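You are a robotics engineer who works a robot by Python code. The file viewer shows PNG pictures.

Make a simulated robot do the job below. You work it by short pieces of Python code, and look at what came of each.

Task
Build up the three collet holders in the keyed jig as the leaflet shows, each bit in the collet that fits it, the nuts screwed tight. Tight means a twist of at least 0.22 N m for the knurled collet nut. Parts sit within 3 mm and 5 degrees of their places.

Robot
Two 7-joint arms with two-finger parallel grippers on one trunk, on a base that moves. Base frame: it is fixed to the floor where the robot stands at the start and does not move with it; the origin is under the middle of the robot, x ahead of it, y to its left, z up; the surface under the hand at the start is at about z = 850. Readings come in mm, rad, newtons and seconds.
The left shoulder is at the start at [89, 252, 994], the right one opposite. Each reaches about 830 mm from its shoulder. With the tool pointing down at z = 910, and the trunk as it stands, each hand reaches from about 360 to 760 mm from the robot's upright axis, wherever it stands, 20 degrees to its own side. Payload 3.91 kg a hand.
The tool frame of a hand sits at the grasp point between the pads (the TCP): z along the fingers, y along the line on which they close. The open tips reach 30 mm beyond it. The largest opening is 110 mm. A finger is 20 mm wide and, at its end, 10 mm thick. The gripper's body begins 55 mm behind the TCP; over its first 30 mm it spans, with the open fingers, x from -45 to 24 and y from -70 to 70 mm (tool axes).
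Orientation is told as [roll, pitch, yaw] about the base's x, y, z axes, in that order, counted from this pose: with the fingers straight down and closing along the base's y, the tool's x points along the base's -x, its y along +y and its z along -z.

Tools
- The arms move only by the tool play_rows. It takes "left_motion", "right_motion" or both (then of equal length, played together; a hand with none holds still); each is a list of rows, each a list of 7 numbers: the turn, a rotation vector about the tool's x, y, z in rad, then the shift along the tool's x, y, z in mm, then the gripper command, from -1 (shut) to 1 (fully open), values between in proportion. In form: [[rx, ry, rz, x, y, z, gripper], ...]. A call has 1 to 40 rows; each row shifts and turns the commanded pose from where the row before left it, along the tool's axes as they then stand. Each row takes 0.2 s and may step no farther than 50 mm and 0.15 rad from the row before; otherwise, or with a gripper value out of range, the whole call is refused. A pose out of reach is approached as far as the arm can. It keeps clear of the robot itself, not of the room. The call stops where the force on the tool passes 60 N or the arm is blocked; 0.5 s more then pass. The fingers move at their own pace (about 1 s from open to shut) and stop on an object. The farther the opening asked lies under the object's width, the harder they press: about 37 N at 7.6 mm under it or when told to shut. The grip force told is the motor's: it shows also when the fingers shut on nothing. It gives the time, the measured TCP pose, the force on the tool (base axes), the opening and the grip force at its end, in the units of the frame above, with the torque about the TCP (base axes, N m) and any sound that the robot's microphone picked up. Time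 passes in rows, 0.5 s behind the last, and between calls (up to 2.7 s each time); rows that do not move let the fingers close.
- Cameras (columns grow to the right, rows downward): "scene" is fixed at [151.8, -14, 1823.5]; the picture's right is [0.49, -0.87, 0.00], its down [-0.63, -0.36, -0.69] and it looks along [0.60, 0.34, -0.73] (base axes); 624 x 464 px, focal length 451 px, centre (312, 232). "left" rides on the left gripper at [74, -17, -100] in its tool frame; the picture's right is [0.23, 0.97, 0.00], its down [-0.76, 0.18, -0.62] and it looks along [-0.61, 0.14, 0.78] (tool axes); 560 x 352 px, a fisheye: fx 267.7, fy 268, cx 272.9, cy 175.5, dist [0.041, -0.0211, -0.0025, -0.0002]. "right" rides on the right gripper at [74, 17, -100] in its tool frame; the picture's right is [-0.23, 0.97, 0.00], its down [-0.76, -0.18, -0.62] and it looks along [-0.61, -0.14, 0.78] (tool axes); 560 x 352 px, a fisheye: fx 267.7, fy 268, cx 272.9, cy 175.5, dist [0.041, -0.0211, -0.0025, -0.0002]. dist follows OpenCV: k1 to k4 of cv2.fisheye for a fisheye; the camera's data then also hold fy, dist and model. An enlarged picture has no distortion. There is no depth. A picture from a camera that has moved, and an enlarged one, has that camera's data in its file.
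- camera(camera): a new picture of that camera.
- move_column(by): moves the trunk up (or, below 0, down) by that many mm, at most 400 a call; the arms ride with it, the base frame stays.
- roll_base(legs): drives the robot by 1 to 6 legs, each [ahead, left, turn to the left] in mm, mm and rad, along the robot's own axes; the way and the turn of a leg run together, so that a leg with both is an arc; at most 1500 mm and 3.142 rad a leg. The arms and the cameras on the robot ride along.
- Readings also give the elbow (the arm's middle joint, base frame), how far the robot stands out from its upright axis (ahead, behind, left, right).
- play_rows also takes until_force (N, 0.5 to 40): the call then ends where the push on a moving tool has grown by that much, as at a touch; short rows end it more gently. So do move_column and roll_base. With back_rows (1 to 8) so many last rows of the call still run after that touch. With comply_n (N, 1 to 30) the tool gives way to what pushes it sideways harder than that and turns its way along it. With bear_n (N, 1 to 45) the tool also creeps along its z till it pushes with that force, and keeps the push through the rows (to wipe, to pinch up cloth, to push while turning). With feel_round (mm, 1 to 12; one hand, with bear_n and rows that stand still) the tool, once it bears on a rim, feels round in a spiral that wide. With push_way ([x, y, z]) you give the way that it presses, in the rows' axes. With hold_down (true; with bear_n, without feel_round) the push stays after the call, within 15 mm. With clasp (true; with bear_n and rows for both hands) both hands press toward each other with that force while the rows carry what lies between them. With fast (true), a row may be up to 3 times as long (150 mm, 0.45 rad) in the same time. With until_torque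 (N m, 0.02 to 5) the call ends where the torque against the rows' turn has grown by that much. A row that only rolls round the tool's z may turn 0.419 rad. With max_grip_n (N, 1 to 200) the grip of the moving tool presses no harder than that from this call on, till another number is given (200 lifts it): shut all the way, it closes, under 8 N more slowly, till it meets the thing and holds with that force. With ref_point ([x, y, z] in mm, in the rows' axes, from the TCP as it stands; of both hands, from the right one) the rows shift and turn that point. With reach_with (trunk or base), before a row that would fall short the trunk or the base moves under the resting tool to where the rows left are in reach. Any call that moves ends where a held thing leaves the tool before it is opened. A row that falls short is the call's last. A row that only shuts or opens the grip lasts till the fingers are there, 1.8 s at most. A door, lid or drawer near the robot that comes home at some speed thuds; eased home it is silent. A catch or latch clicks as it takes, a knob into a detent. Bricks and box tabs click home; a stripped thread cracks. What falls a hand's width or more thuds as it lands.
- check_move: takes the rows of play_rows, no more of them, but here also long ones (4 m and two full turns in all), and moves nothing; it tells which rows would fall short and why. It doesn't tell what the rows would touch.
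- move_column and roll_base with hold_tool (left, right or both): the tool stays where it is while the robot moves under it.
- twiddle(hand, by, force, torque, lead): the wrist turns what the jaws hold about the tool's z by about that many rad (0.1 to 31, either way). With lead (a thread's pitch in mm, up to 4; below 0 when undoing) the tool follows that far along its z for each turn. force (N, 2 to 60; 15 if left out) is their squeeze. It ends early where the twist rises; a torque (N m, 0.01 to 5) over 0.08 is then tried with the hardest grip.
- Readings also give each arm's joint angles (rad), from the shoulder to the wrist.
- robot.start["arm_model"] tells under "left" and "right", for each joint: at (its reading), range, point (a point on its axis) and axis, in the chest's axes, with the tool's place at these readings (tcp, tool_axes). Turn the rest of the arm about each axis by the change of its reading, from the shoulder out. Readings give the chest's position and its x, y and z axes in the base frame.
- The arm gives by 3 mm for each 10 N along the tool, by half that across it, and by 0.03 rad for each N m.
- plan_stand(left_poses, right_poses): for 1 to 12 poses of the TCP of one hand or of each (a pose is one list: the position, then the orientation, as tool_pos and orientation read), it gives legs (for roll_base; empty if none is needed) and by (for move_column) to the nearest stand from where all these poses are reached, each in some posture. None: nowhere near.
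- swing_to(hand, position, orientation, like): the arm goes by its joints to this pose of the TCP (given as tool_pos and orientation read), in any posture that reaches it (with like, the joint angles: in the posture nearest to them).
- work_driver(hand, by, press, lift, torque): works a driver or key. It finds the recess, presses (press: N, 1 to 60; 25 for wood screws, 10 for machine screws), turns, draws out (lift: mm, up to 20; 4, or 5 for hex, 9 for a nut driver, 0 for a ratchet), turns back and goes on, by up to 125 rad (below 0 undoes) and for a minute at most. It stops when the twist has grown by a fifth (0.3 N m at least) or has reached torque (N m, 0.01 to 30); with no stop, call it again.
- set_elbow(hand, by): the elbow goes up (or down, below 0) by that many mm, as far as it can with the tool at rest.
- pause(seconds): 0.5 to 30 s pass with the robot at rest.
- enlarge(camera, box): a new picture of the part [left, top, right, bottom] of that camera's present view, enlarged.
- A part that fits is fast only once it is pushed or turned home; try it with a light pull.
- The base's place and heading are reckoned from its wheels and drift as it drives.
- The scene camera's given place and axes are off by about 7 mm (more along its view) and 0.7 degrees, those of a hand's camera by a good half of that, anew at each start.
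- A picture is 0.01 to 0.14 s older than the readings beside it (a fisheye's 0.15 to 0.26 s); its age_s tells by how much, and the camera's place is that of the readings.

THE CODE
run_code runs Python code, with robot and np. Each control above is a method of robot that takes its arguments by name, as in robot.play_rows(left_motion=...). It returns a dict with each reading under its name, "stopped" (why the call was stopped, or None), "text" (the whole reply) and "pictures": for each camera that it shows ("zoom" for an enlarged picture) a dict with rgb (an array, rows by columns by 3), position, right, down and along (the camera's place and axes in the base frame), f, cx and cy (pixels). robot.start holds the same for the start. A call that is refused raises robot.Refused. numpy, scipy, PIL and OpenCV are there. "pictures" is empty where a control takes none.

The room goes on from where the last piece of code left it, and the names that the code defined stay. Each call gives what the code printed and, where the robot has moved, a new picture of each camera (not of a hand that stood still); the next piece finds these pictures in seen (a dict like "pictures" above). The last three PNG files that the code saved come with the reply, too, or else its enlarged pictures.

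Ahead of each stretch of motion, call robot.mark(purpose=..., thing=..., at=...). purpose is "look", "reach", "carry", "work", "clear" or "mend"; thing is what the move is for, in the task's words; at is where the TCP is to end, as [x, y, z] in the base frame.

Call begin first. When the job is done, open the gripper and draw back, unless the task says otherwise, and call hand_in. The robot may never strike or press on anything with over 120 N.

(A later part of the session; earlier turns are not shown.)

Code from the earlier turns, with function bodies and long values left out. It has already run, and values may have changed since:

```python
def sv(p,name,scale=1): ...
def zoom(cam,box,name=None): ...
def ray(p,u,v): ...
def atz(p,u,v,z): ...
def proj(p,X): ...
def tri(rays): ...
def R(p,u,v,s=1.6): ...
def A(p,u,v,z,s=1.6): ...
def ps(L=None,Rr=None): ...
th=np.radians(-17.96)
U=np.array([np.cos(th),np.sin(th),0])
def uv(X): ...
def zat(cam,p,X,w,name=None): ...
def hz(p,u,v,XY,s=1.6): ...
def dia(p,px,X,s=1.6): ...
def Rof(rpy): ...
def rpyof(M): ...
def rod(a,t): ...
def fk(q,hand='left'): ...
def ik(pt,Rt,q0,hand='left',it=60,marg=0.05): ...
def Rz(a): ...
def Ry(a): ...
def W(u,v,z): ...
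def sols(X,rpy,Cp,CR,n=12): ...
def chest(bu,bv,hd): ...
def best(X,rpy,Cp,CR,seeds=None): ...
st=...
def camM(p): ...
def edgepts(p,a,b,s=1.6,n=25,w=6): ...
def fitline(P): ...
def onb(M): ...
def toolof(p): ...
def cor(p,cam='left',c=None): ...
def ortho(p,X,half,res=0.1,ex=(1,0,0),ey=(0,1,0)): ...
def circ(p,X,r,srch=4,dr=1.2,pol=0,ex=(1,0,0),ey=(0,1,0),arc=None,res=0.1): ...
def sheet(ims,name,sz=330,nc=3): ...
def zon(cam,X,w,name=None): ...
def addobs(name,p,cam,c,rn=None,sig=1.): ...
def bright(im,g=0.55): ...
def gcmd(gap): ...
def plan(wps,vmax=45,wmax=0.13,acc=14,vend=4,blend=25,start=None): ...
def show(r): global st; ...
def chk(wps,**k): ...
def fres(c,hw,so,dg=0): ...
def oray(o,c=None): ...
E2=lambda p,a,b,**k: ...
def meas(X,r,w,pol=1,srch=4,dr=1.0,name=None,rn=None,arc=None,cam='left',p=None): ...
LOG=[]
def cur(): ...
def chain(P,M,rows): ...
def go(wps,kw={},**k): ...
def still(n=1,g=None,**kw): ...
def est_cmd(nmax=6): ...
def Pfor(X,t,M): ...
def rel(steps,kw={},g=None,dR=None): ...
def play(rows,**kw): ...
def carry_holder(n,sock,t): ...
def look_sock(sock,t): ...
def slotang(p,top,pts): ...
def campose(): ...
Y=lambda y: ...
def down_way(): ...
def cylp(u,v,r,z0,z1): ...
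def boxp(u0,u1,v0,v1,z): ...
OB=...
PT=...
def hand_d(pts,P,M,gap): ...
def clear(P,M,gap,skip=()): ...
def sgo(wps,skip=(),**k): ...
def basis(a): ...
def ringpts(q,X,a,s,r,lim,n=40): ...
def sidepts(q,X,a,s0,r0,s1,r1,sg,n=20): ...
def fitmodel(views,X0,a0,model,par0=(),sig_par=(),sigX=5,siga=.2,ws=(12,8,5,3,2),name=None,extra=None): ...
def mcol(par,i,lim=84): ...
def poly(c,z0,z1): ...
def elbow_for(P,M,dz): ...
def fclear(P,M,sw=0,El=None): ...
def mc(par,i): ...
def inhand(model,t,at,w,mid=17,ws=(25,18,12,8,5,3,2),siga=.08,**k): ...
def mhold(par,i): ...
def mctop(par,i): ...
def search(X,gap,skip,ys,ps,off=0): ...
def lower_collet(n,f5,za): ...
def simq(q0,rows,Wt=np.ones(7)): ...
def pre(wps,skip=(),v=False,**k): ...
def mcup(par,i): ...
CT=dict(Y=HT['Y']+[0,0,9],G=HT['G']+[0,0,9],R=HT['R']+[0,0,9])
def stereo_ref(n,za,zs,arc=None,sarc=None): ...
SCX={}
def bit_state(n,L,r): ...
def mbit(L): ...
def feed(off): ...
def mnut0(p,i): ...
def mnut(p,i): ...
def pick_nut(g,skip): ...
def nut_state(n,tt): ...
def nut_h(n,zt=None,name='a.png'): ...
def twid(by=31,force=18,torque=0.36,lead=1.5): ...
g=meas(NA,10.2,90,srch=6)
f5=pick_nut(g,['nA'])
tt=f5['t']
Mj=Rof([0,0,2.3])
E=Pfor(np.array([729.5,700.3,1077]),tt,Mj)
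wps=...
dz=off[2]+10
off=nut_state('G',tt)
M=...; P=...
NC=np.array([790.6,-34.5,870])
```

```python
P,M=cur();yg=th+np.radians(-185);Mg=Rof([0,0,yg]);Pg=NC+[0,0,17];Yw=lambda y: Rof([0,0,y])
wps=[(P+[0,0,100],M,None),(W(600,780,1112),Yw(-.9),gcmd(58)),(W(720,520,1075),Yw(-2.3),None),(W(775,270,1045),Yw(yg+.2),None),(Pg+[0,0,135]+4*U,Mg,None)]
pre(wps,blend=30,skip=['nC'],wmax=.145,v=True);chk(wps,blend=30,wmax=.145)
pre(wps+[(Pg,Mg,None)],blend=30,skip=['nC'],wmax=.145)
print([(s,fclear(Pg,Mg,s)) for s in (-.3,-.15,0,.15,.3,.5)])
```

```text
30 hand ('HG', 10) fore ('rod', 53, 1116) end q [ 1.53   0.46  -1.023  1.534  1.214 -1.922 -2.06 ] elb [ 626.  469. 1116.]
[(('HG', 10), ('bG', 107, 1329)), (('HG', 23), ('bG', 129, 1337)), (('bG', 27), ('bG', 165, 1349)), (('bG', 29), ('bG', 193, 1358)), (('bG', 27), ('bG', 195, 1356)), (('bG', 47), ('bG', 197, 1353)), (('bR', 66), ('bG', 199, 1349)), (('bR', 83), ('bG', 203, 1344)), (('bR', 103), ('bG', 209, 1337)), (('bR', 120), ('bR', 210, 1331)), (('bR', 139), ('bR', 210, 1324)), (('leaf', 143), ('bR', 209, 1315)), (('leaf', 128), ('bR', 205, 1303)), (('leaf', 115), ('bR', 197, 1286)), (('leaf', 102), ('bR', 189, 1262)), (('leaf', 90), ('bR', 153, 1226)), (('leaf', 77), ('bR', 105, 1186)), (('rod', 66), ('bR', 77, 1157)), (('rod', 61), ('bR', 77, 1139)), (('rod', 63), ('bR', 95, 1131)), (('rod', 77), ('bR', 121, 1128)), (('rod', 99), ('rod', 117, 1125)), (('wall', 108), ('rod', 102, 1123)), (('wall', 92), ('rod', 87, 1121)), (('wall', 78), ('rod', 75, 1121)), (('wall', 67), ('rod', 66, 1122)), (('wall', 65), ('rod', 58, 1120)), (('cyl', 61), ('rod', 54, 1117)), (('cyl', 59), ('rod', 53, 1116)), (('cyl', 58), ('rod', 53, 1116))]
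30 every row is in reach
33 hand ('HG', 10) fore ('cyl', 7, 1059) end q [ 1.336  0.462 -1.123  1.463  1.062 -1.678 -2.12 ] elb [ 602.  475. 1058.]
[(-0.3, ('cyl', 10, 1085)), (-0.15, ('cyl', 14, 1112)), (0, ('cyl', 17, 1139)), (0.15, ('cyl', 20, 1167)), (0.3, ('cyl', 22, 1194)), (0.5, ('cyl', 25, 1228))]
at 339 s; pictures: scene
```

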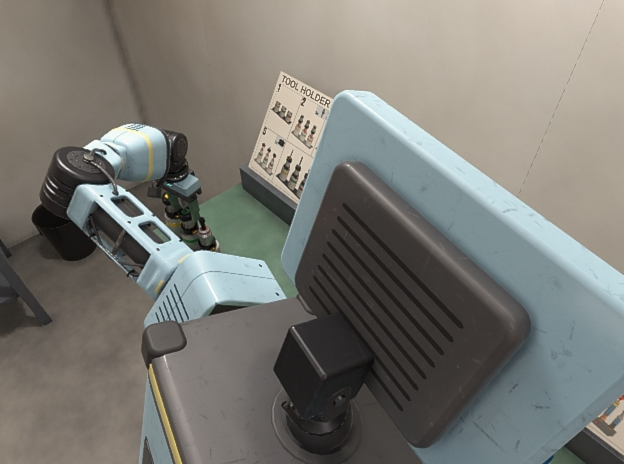

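```python
robot.mark(purpose='reach',thing='collet nut',at=Pg.tolist())
wps=[(P+[0,0,100],M,None),(W(600,780,1112),Yw(-.9),gcmd(58)),(W(720,520,1080),Yw(-2.3),None),(W(775,280,1058),Yw(yg+.2),None),(Pg+[0,0,155]+3*U,Mg,None)]
sgo(wps,blend=30,skip=['nC'],wmax=.145)
need=elbow_for(*cur(),0.42)[0][2]-st['left_elbow'][2];print('elbow need',need)
if need>15:
    show(robot.set_elbow(hand='left',by=float(need)));LOG.append((None,{},*cur()))
g=meas(NC,10.2,60,srch=7);sheet([g,g['p']],'a.png',sz=400);zs=zoom('scene',[140,165,240,255],'c.png')
Pg=np.array([*g['X'][:2],887]);pre([(Pg,Mg,None)],skip=['nC'])
```

```text
cmd-meas [0. 0. 0.] [0.0, 0.0, 0.0] n 1 rms 0.00
31 every row is in reach ('HG', 10)
stop: None | pos [796.7, -35.3, 1040.4] [-0.005, -0.001, 2.75] F [0.3, 0.3, 0.6] T [0.03, -0.04, 0.0] gap 58.2 0.1 
  q [1.719, 0.518, -1.257, 1.522, 1.408, -1.794, -2.011] elb [752.6, 262.4, 1167.9] chest [273.6, 101.7, 1215.6]
   ["left joints allow a turn about the tool's z of: [0.873, -5.061]"]
   cam-pose [ 796.429  -35.586 1041.029] [-0.0038, 0.0002, 2.75]
   meas-target [ 2.975 -0.161 -0.971]
elbow need 133.82160494678487
stop: None | pos [796.7, -35.4, 1040.3] [-0.003, 0.0, 2.74] F [1.1, -0.9, 0.4] T [0.02, -0.01, -0.01] gap 58.2 0.0 
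  q [2.238, 0.483, -2.039, 1.522, 1.906, -1.302, -2.061] elb [744.2, 258.9, 1303.8] chest [273.4, 101.5, 1215.8]
   cam-pose [ 796.042  -35.299 1040.462] [-0.0015, 0.0012, 2.74]
None X [790.819 -35.85  870.   ] r 10.287 mad 0.014 byR [791.494 -35.981 872.321] tool [ -3.675   2.254 168.294]
8 hand ('cyl', 24) fore ('cyl', 25, 1224) end q [ 1.983  0.418 -2.143  1.453  1.742 -1.056 -2.017] elb [ 641.  452. 1224.]
at 347 s; pictures: scene, left, a.png, c.png
```

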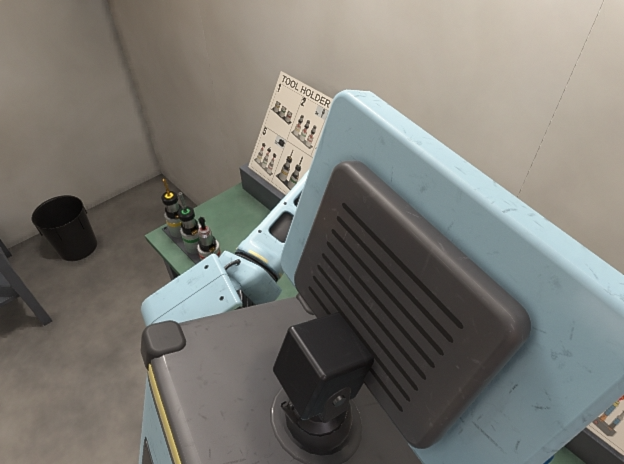

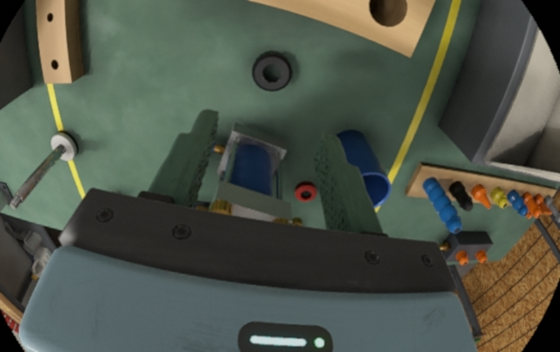

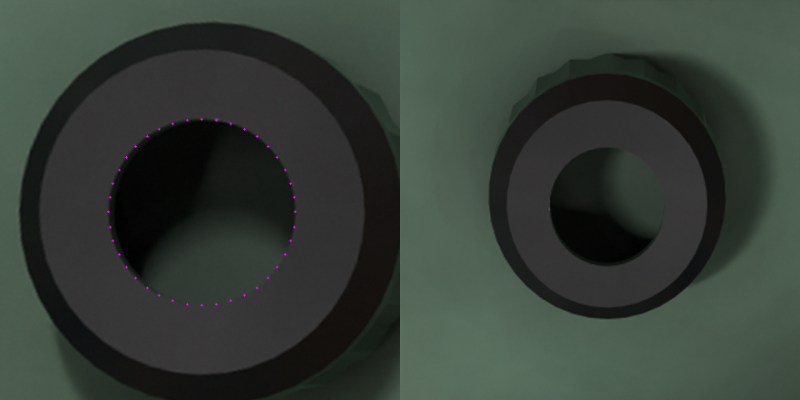

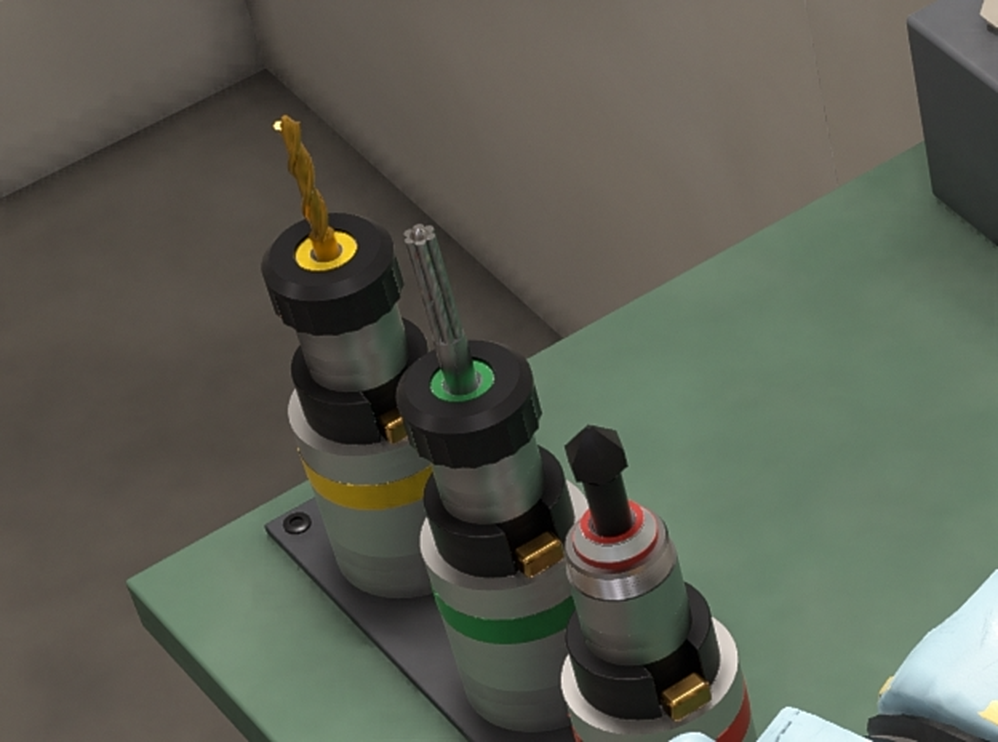

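```python
ZS_2=zs
go([(Pg+[0,0,45],Mg,None)],start=campose(),vmax=30)
g=meas(NC,10.2,90,srch=7);zrr=zon('right',W(720,220,1000),130,'b.png')
```

```text
stop: None | pos [790.5, -36.2, 932.1] [-0.003, 0.002, 2.74] F [-0.4, 0.6, 0.6] T [-0.03, 0.01, 0.03] gap 58.2 0.0 
  q [2.077, 0.44, -2.129, 1.506, 1.792, -1.115, -2.016] elb [747.3, 240.2, 1250.1] chest [272.9, 100.1, 1215.6]
   ["left joints allow a turn about the tool's z of: [0.873, -5.061]"]
   cam-pose [790.286 -36.234 932.125] [-0.0022, 0.0018, 2.7402]
   meas-target [-0.533 -0.384  0.125]
None X [790.411 -36.407 870.   ] r 10.345 mad 0.014 byR [791.465 -36.634 872.339] tool [ 1.324 -0.12  59.814]
at 349 s; pictures: scene, left, b.png
```

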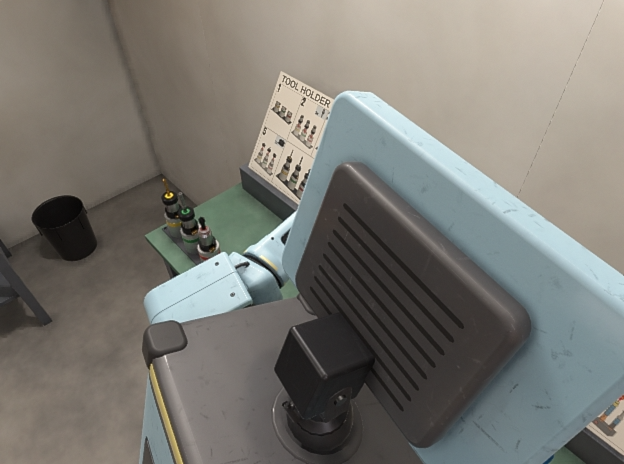

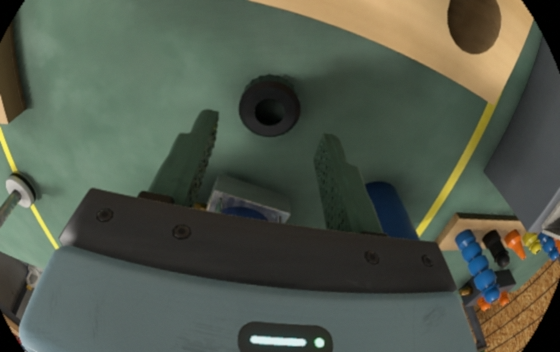

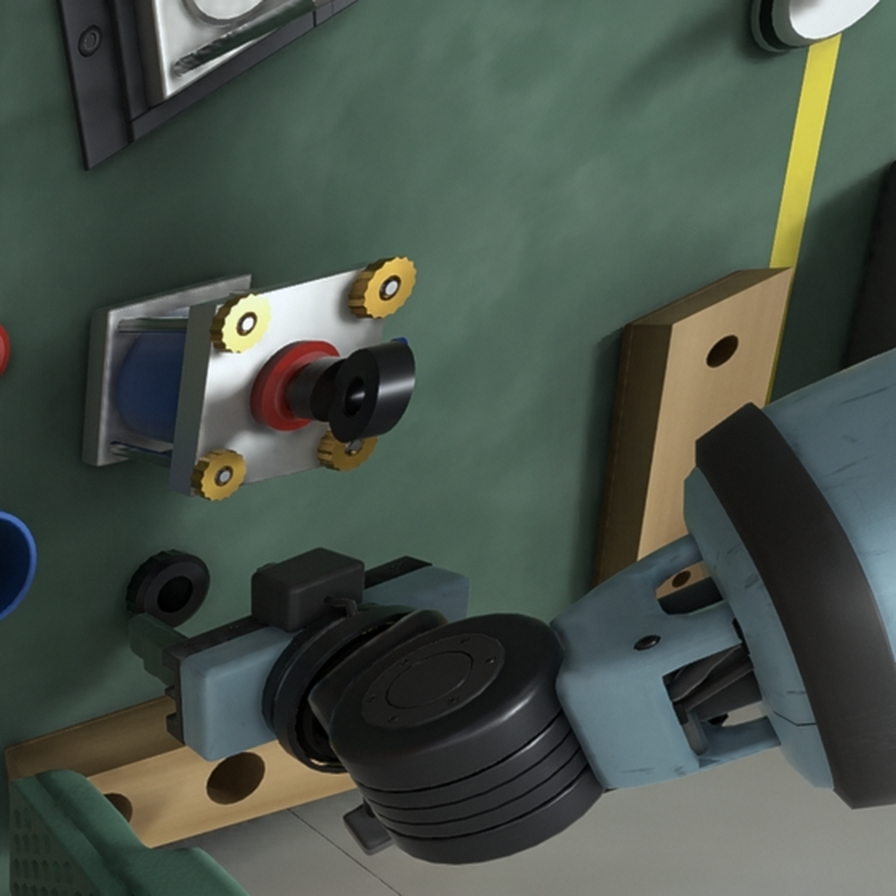

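```python
f5=pick_nut(g,['nC'])
assert 40<st['left_finger_gap']<44
PT.pop('nC');tt=f5['t'];P,M=cur();Mj=Yw(0.3);E=Pfor(np.array([703.8,620.5,1056]),tt,Mj)
robot.mark(purpose='carry',thing='collet nut',at=[703.8,620.5,1020])
wps=[(P+[0,0,140],M,None),(W(770,300,1060),Yw(yg+.45),None),(W(715,530,1085),Yw(-1.7),None),(W(610,710,1098),Yw(-.5),None),(E+[0,0,25],Mj,None),(E,Mj,None)]
pre(wps,blend=25,skip=['bR'],wmax=.145);sgo(wps,blend=25,skip=['bR'],wmax=.145)
off=nut_state('R',tt);print(off)
za=zoom('left',[205,50,335,180],'b.png');zs=zon('scene',SCX['R']+[0,0,30],80,'c.png')
```

```text
[('cyl', 25), ('blue', 31)]
stop: None | pos [790.9, -35.5, 892.2] [-0.005, 0.0, 2.74] F [-0.2, -0.1, 0.6] T [-0.01, 0.02, 0.02] gap 58.2 0.1 
  q [1.995, 0.422, -2.138, 1.461, 1.742, -1.068, -2.014] elb [747.4, 232.4, 1224.4] chest [272.9, 100.2, 1215.6]
   ["left joints allow a turn about the tool's z of: [0.873, -5.061]"]
   cam-pose [790.821 -35.891 892.248] [-0.004, 0.0003, 2.7402]
   meas-target [-0.608  0.754  1.91 ]
None X [793.932 -36.518 872.339] r 10.035 mad 0.017 byR [792.741 -36.25  870.288] tool [ 1.812 -0.743 22.012]
[ 1.812 -0.743  5.012]
Traceback (most recent call last):
  File "code106", line 2, in <module>
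    f5=pick_nut(g,['nC'])
  File "code92", line 11, in pick_nut
    assert g['mad']<.08 and np.abs(d).max()<5
           ^^^^^^^^^^^^^^^^^^^^^^^^^^^^^^^^^^
AssertionError
at 350 s; pictures: scene, left, 926_zoom.png
```

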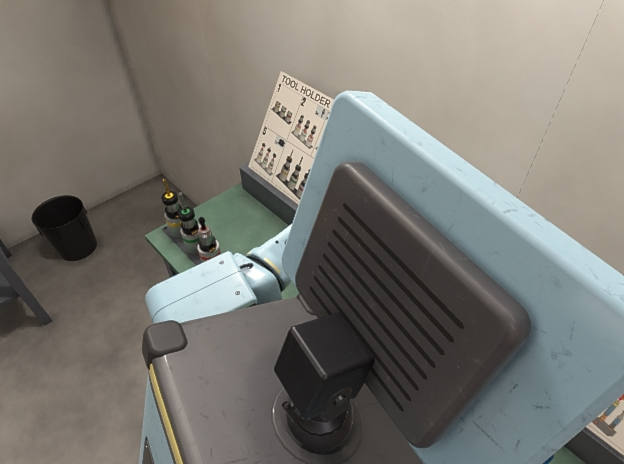

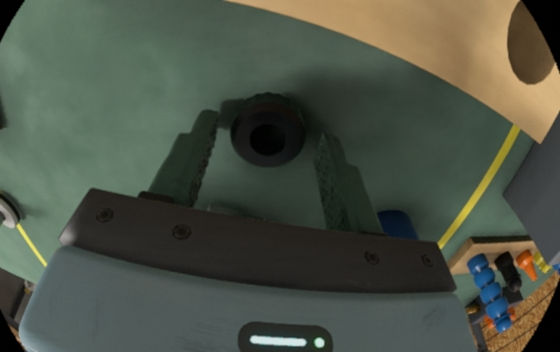

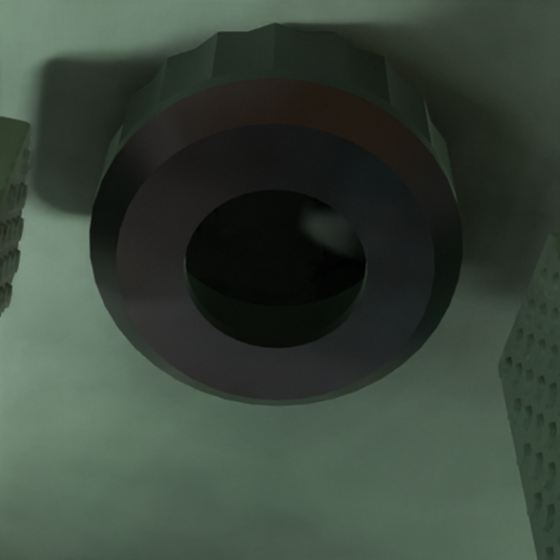

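```python
play([[0,0,0,1.8,-0.8,4.6,gcmd(52)],[0,0,0,0,0,0,-1.]],max_grip_n=200)
f5=inhand(mnut,np.array([0,0,17.]),np.array([0,0,-1.]),110,mid=0,ws=(25,18,12,8,5,3,2),siga=.01)
assert 40<st['left_finger_gap']<44
PT.pop('nC');tt=f5['t'];P,M=cur();Mj=Yw(0.3);E=Pfor(np.array([703.8,620.5,1056]),tt,Mj)
robot.mark(purpose='carry',thing='collet nut',at=[703.8,620.5,1020])
wps=[(P+[0,0,140],M,None),(W(770,300,1060),Yw(yg+.45),None),(W(715,530,1085),Yw(-1.7),None),(W(610,710,1098),Yw(-.5),None),(E+[0,0,25],Mj,None),(E,Mj,None)]
pre(wps,blend=25,skip=['bR'],wmax=.145);sgo(wps,blend=25,skip=['bR'],wmax=.145)
off=nut_state('R',tt);print(off)
za=zoom('left',[205,50,335,180],'b.png');zs=zon('scene',SCX['R']+[0,0,30],80,'c.png')
```

```text
stop: None | pos [794.3, -36.8, 886.8] [-0.002, 0.001, 2.745] F [-2.1, 0.4, 4.7] T [0.06, 0.0, 0.01] gap 41.5 37.1 
  q [1.981, 0.421, -2.135, 1.443, 1.738, -1.065, -2.021] elb [750.0, 232.3, 1220.3] chest [273.0, 101.0, 1215.4]
   ["left joints allow a turn about the tool's z of: [0.873, -5.061]"]
   cam-pose [793.644 -36.839 887.374] [-0.0014, 0.0008, 2.7447]
inhand X [792.242 -36.357 871.356] axis [-0.0005, 0.0003, 1.0] par [] med 0.23 sd [0.133 0.038 0.221 0.004 0.005]
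   in tool [-0.898 -0.178 16.591] [-0.0, -0.0009, -1.0]
34 hand ('cyl', 29) fore ('cyl', 31, 1228) end q [ 2.21   2.269 -1.482  1.884  1.47  -1.952  0.448] elb [ 199.  730. 1151.]
   cmd-meas [ 0.058  0.526 -0.834] [0.0008, 0.0006, -0.0032] n 4 rms 0.58
34 every row is in reach ('cyl', 28)
stop: None | pos [702.2, 619.9, 1072.5] [-0.002, 0.003, 0.3] F [-0.1, -0.7, -0.9] T [-0.02, -0.04, 0.0] gap 41.5 37.0 
  q [1.752, 2.313, -1.381, 1.883, 1.688, -1.63, 0.445] elb [396.6, 637.1, 1243.6] chest [273.4, 100.1, 1215.4]
   ["left joints allow a turn about the tool's z of: [3.316, -2.618]"]
   cam-pose [ 702.893  620.363 1072.663] [-0.0013, 0.0047, 0.3005]
   meas-target [ 0.003 -0.042  0.072]
None X [704.718 620.013 926.   ] r 28.165 mad 0.015 byR [704.438 619.869 927.026] tool [ -1.448  -1.087 145.794]
nut/scene X [ 702.767  619.552 1054.265] axis [-0.0001, 0.0, 1.0] par [] med 0.09 sd [0.918 1.101 1.322 0.002 0.002]
offset hand cam [  0.266  -0.905 -55.517]  lateral: hand -0.80 scene -1.10 [-0.749  0.662  0.   ]
[  0.401  -1.024 -55.517]
at 358 s; pictures: scene, left, a.png, b.png, c.png
```

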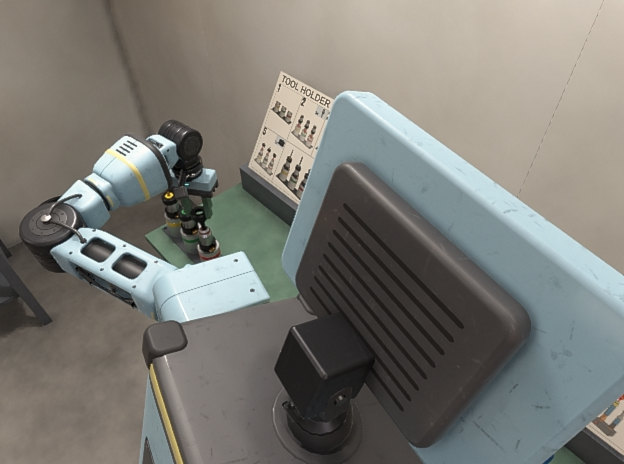

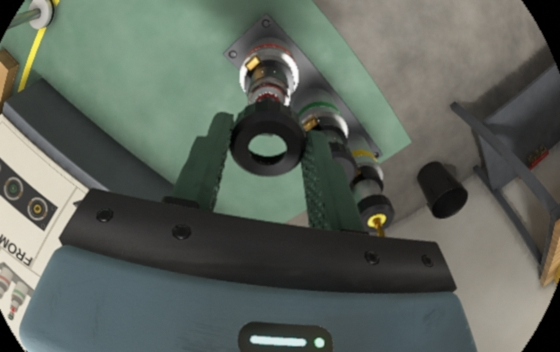

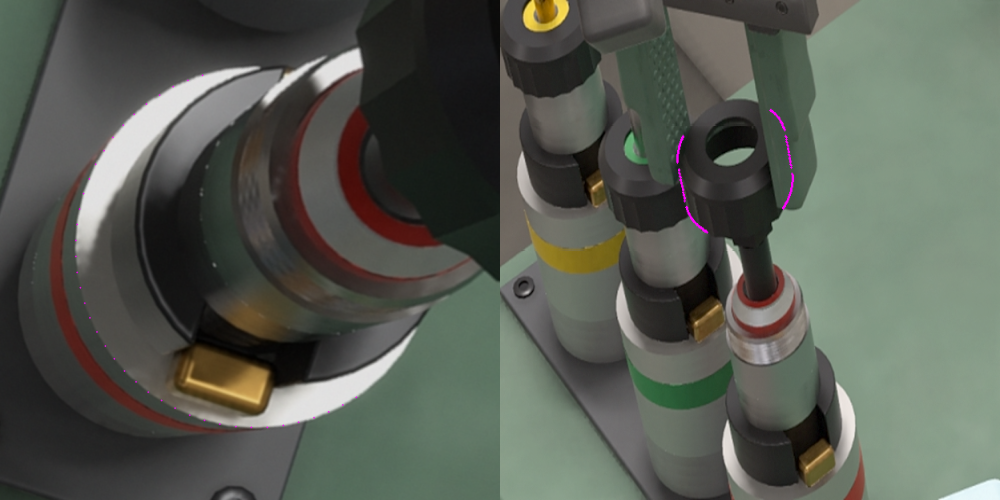

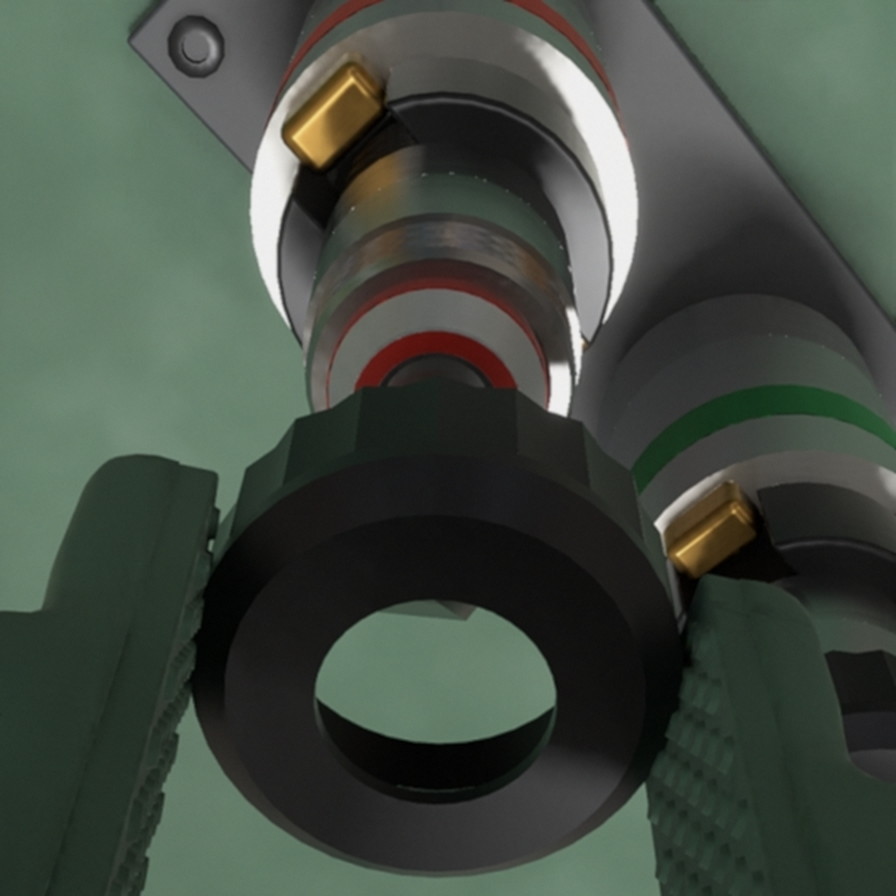

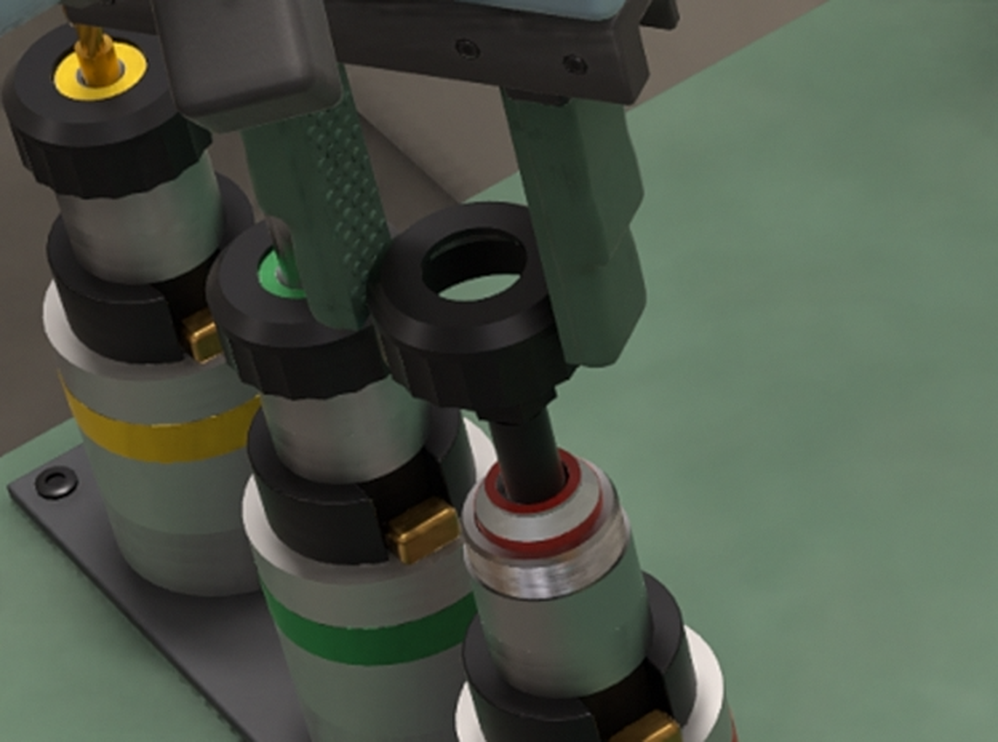

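```python
rel([(0.5,-0.8,-4),(0.4,-0.7,-5),(0,0,-5),(0,0,-4)]+[(0,0,-3)]*6+[(0,0,-5),(0,0,-4.5)],kw=dict(until_force=4))
off=nut_state('R',tt);print(off)
za=zoom('left',[205,70,335,200],'b.png')
```

```text
stop: None | pos [703.8, 619.2, 1026.9] [-0.002, 0.004, 0.3] F [0.4, 0.0, -1.8] T [0.01, 0.0, -0.01] gap 41.5 36.5 
  q [1.784, 2.307, -1.527, 1.899, 1.628, -1.522, 0.452] elb [396.2, 635.9, 1233.4] chest [274.7, 101.9, 1215.7]
   ["left joints allow a turn about the tool's z of: [3.316, -2.443]"]
   cam-pose [ 703.244  619.245 1027.006] [-0.0016, 0.0059, 0.3002]
None X [702.625 619.235 926.   ] r 27.780 mad 0.015 byR [703.282 619.586 923.993] tool [ -1.453   0.223 103.11 ]
nut/scene X [ 701.647  617.786 1008.201] axis [-0.0001, 0.0002, 1.0] par [] med 0.16 sd [0.881 1.05  1.344 0.002 0.002]
offset hand cam [ -0.422   0.132 -11.318]  lateral: hand 0.40 scene 0.10 [-0.748  0.663  0.   ]
[ -0.286   0.011 -11.318]
at 361 s; pictures: scene, left, a.png, b.png
```

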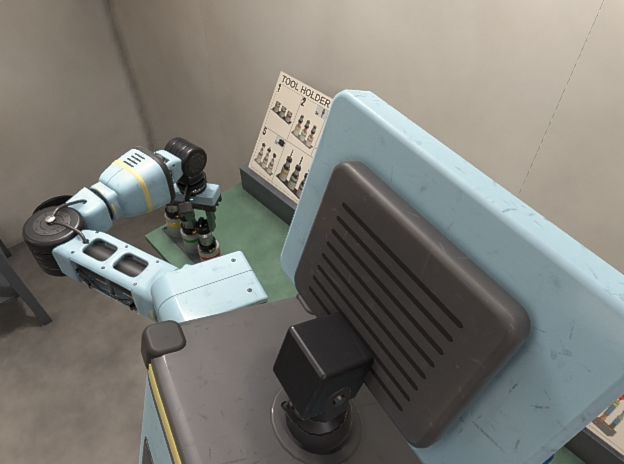

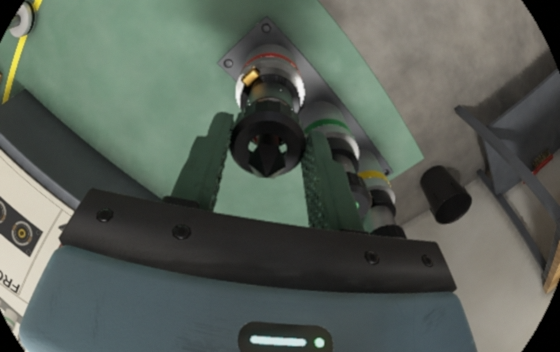

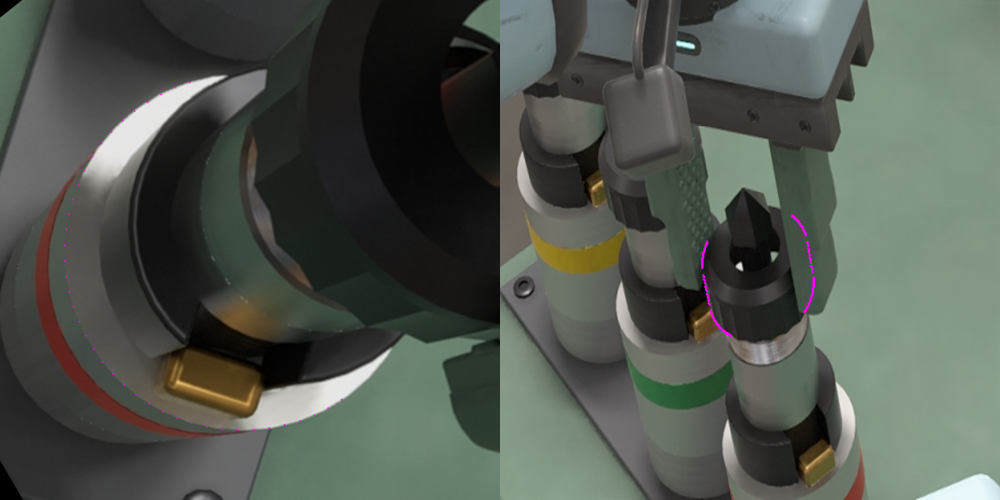

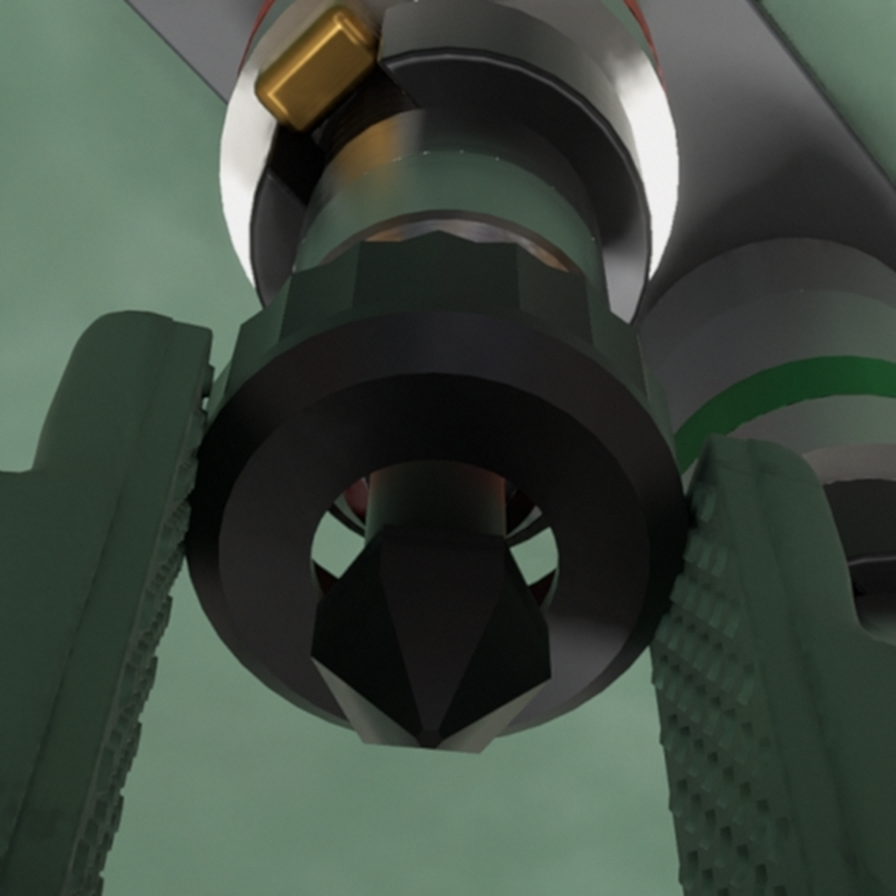

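```python
rel([(off[0],off[1],-1.5),(0,0,-2),(0,0,-2)]+[(0,0,-1.5)]*8,kw=dict(until_force=5))
off=nut_state('R',tt);print(off)
if off[2]>-3.8 and np.hypot(*off[:2])<1.3:
    P,M=cur();robot.mark(purpose='work',thing='collet nut',at=(P-[0,0,6]).tolist())
    try:
        play([[0,0,0.2,0,0,0,-1.]]+[[0,0,0.38,0,0,0,-1.]]*7+[[0,0,0.15,0,0,0,-1.]],bear_n=5,until_torque=0.3,ref_point=[-0.45,-0.05,0])
    except robot.Refused as e:
        print(e);play([[0,0,0.145,0,0,0,-1.]]*21,bear_n=5,until_torque=0.3,ref_point=[-0.45,-0.05,0])
    f,C=nut_h('R',name='b.png')
```

```text
stop: stopped in row 7 (left hand): the force on the tool changed by as much as was asked; the commanded pose now lies on the row's line, as far along as the tool got | pos [702.3, 620.3, 1018.6] [-0.001, 0.004, 0.301] F [0.2, -0.1, -0.4] T [0.0, 0.0, 0.02] gap 41.4 36.1 
  q [1.784, 2.307, -1.552, 1.901, 1.62, -1.497, 0.454] elb [395.7, 636.6, 1232.2] chest [274.5, 101.7, 1215.7]
   ["left joints allow a turn about the tool's z of: [3.316, -2.443]", "stopped in row 7 (left hand): the force on the tool changed by as much as was asked; the commanded pose now lies on the row's line, as far along as the tool got"]
   cam-pose [ 702.163  619.772 1018.963] [-0.0009, 0.0038, 0.3014]
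None X [703.454 619.51  926.   ] r 28.064 mad 0.016 byR [703.418 619.491 926.102] tool [-1.732 -0.111 93.219]
nut/scene X [ 701.418  617.573 1000.739] axis [-0.0002, 0.0001, 1.0] par [] med 0.15 sd [0.879 1.05  1.351 0.002 0.002]
offset hand cam [ 0.6    0.215 -2.481]  lateral: hand -0.31 scene -0.23 [-0.749  0.663  0.   ]
[ 0.567  0.244 -2.481]
stop: None | pos [703.8, 620.1, 1018.9] [0.003, 0.005, -2.712] F [4.0, 3.0, 4.0] T [0.08, -0.1, 0.02] gap 41.3 36.1 
  q [1.714, 2.307, -1.539, 1.899, 1.651, -1.438, -2.564] elb [398.9, 635.0, 1247.0] chest [274.8, 101.8, 1215.7]
   ["left joints allow a turn about the tool's z of: [0.349, -5.585]"]
   cam-pose [ 704.108  620.385 1018.718] [0.0024, 0.0038, -2.7119]
nut X [ 703.851  620.556 1001.88 ] axis [-0.0004, 0.0, 1.0] par [] med 0.20 sd [0.12  0.084 0.223 0.004 0.005]
socket [703.654 620.634 926.144] [703.608 620.601 926.   ] nut-socket [ 0.196 -0.078 75.737] tool [-0.605 -0.163 16.655]
at 366 s; pictures: scene, left, a.png, b.png
```

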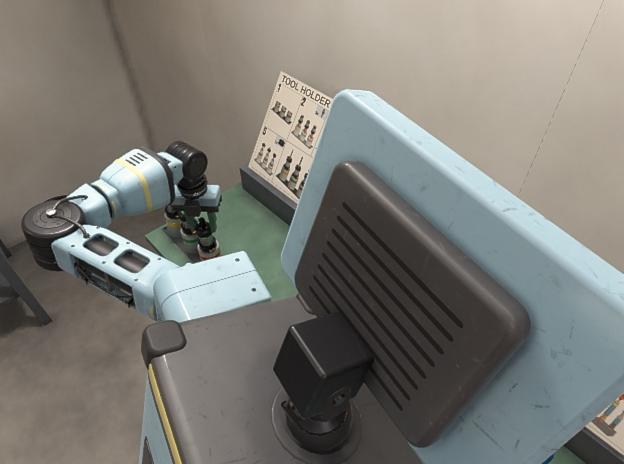

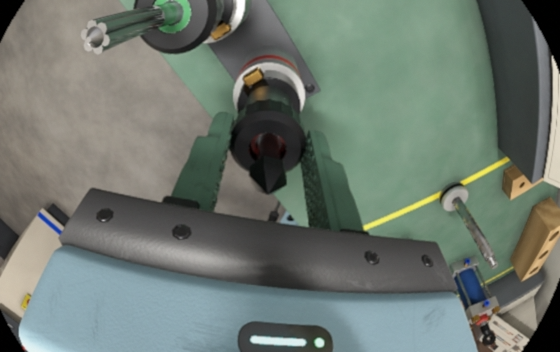

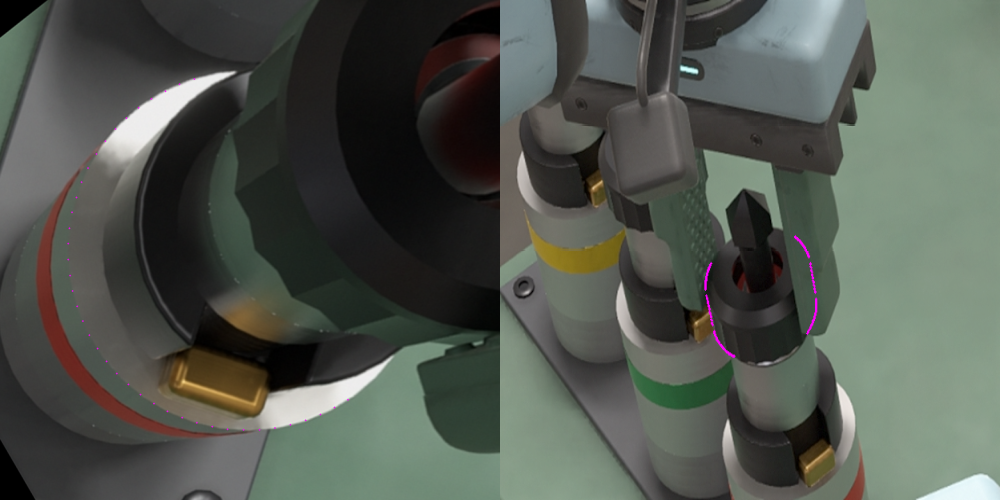

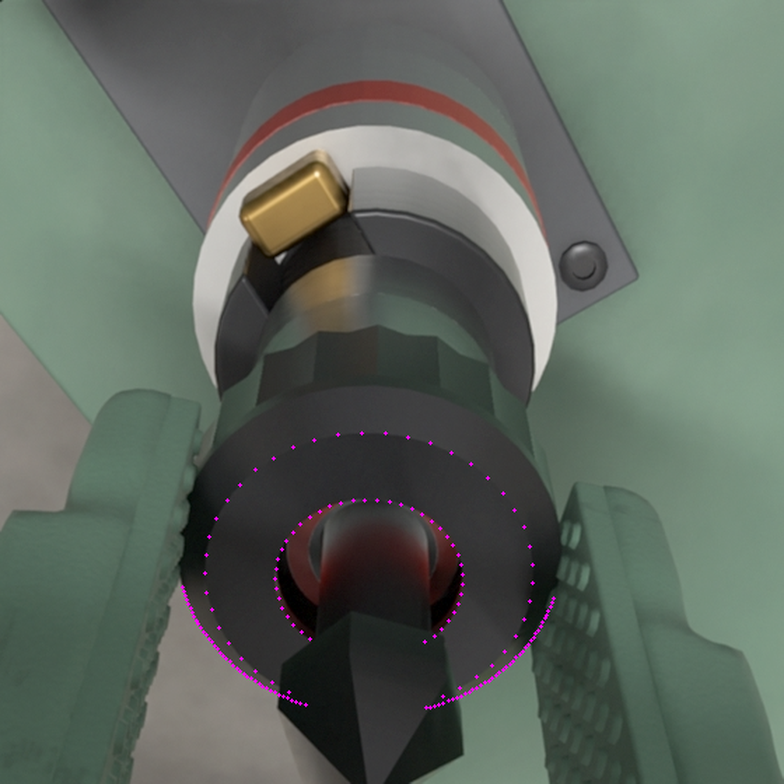

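```python
r=twid()
f,C=nut_h('R');zs=zon('scene',SCX['R']+[0,0,15],90,'c.png')
```

```text
stop: the twist at the wrist rose to the torque asked for | pos [703.5, 619.7, 1013.9] [-0.003, 0.0, -1.712] F [0.5, 0.7, -0.1] T [0.0, -0.02, 0.01] gap 63.2 0.1 
  q [1.236, 2.325, -1.456, 1.899, 1.894, -1.093, -1.634] elb [429.3, 614.0, 1338.4] chest [274.5, 101.7, 1215.7]
   ['fingers rolled: 21.363', 'strokes: 9', 'stopped: the twist at the wrist rose to the torque asked for']
   cam-pose [ 703.318  619.115 1014.889] [-0.0035, 0.0004, -1.7132]
time 422.8
nut X [703.033 619.746 998.134] axis [0.0001, 0.0019, 1.0] par [] med 0.15 sd [0.039 0.142 0.221 0.004 0.004]
socket [703.048 619.565 928.068] [703.081 618.746 926.   ] nut-socket [-0.015  0.182 70.067] tool [ 1.177 -0.204 17.745]
at 423 s; pictures: scene, left, a.png, c.png
```

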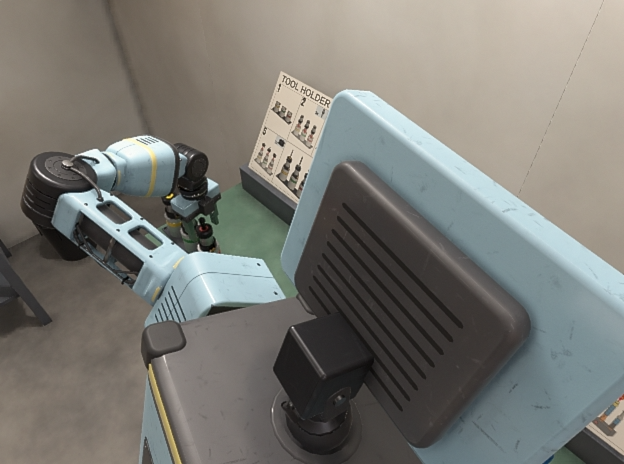

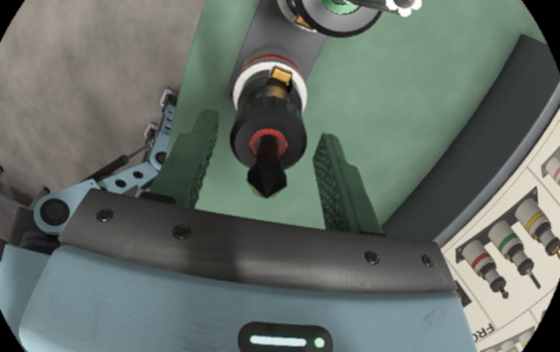

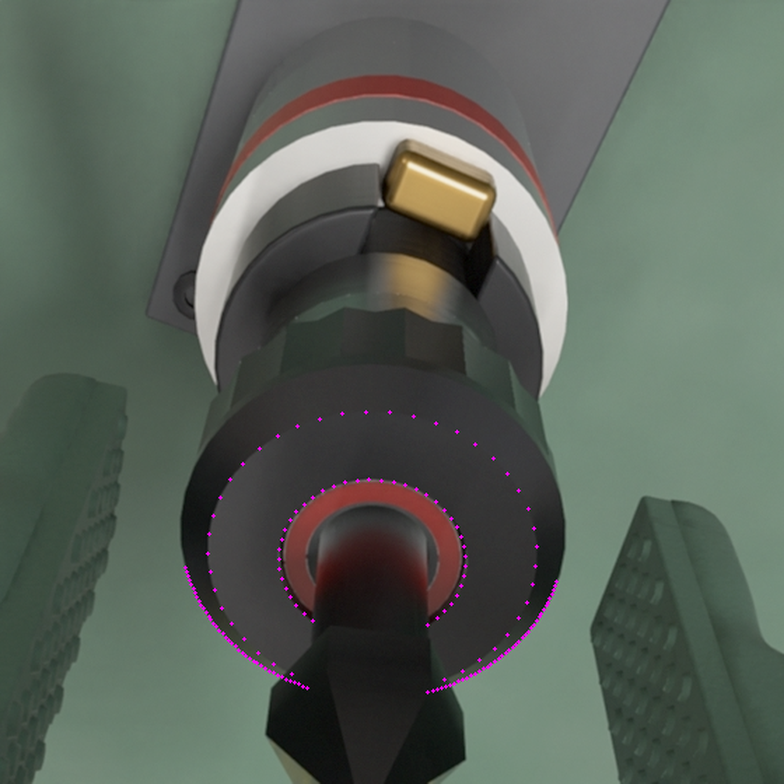

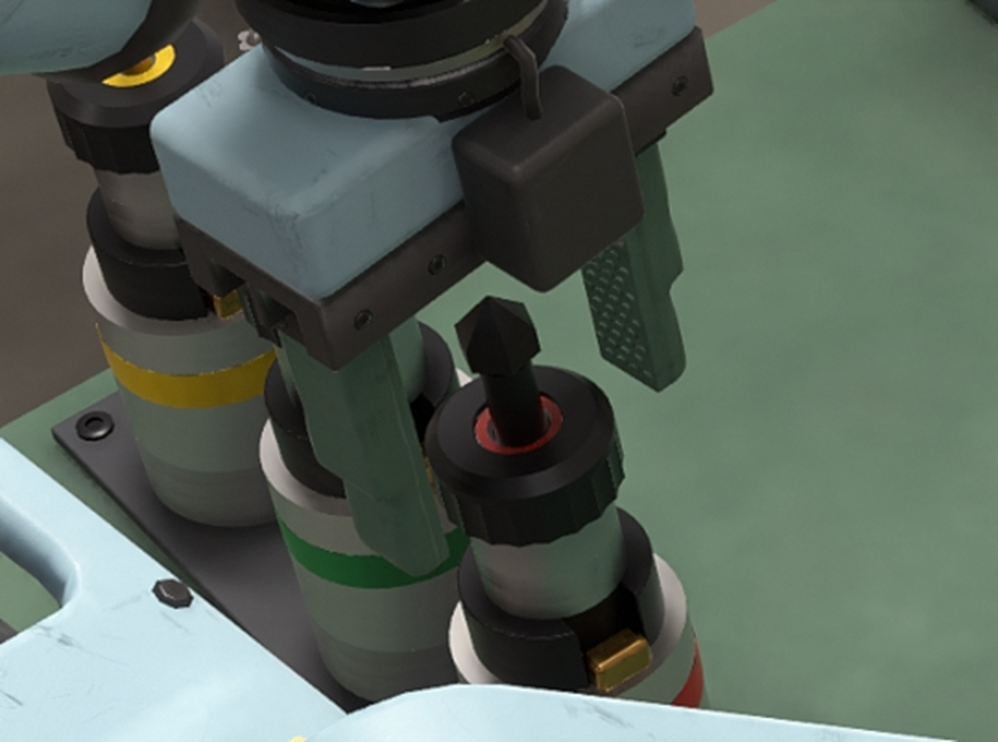

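```python
P,M=cur(); print(P, np.round(M,3))
wps=[(P+np.array([0,0,100.]),M,None),(W(590,720,1125),M,1.0)]
print(W(590,720,1125))
try:
    print(pre(wps,blend=30))
except Exception as e:
    print('pre err',e)
print(chk(wps))
import inspect
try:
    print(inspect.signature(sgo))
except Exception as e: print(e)
```

```text
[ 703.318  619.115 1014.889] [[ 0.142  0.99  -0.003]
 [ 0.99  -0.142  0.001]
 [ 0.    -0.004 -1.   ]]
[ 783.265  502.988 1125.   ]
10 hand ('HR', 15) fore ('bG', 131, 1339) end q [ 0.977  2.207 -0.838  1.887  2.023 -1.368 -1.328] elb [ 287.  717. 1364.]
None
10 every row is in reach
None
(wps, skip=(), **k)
at 423 s; pictures: scene
```

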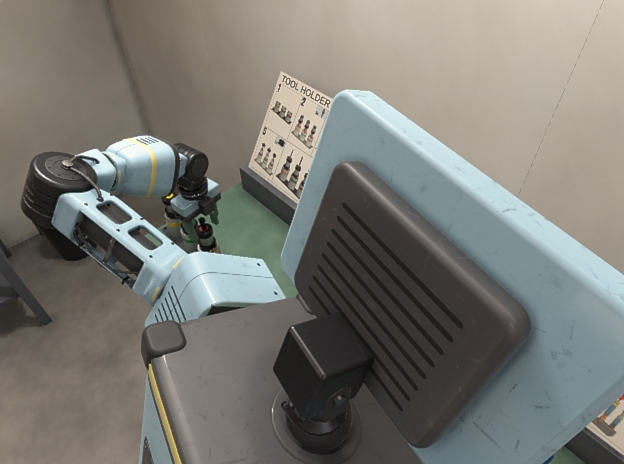

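```python
robot.mark(purpose='clear', thing='collet nut', at=[float(x) for x in W(590,720,1125)])
r=sgo(wps,blend=30)
P,M=cur(); print(P)
zoom('scene',[140,165,240,255],'c.png')
```

```text
cmd-meas [0. 0. 0.] [0.0, 0.0, 0.0] n 1 rms 0.00
10 every row is in reach ('HR', 15)
stop: None | pos [784.6, 502.1, 1124.1] [-0.002, -0.003, -1.714] F [0.6, -0.8, 0.2] T [0.03, -0.04, 0.02] gap 108.5 0.0 
  q [0.988, 2.196, -0.838, 1.881, 2.018, -1.381, -1.323] elb [493.8, 594.5, 1359.2] chest [274.5, 101.8, 1215.7]
   ["left joints allow a turn about the tool's z of: [1.745, -4.712]"]
   cam-pose [ 784.542  502.315 1123.8  ] [-0.0036, -0.0028, -1.7135]
   meas-target [ 1.278 -0.672 -1.2  ]
[ 784.542  502.315 1123.8  ]
at 425 s; pictures: scene, left, c.png
```

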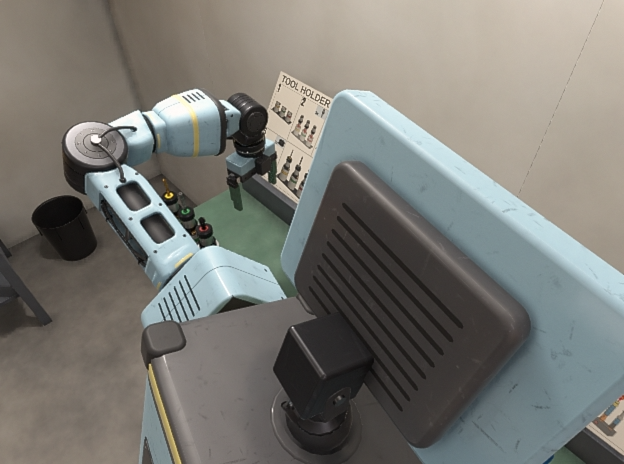

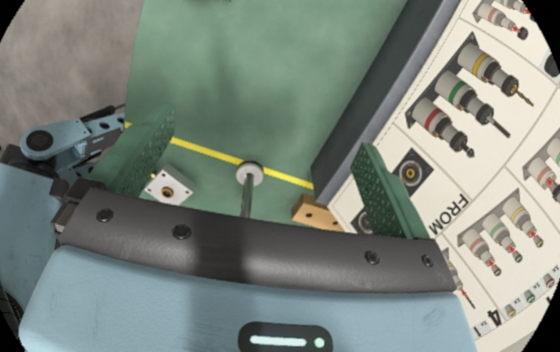

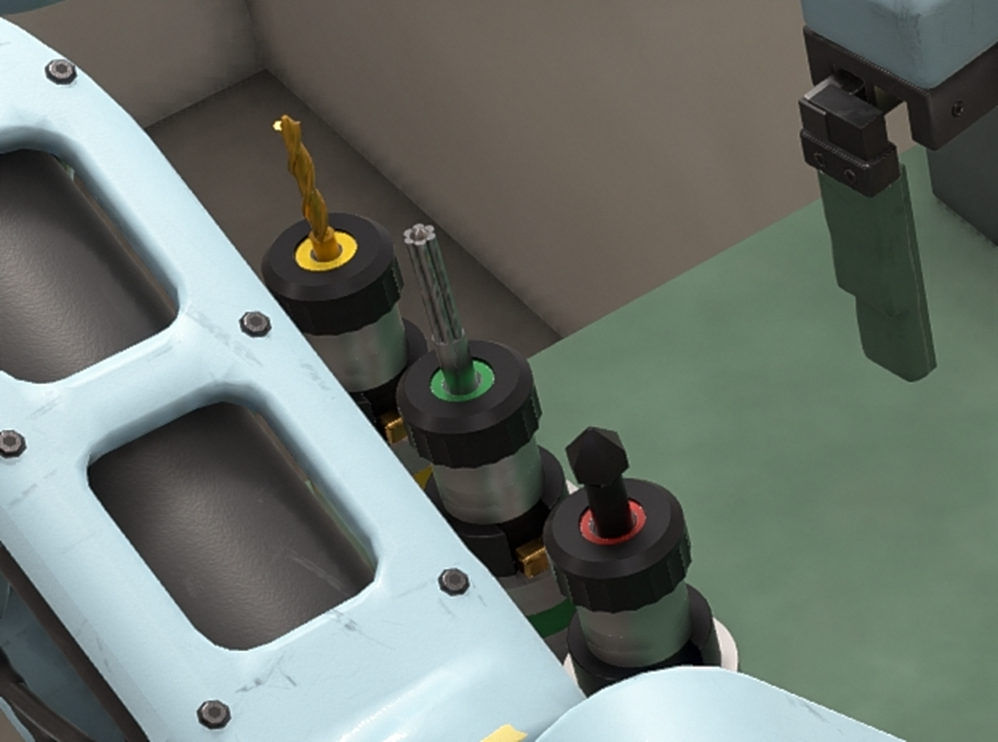

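```python
zoom('left',[390,20,550,200],'a.png')
zoom('right',[0,0,560,352],'b.png')
zoom('right',[460,10,540,95],'c.png')
```

```text
at 425 s; pictures: a.png, b.png, c.png
```

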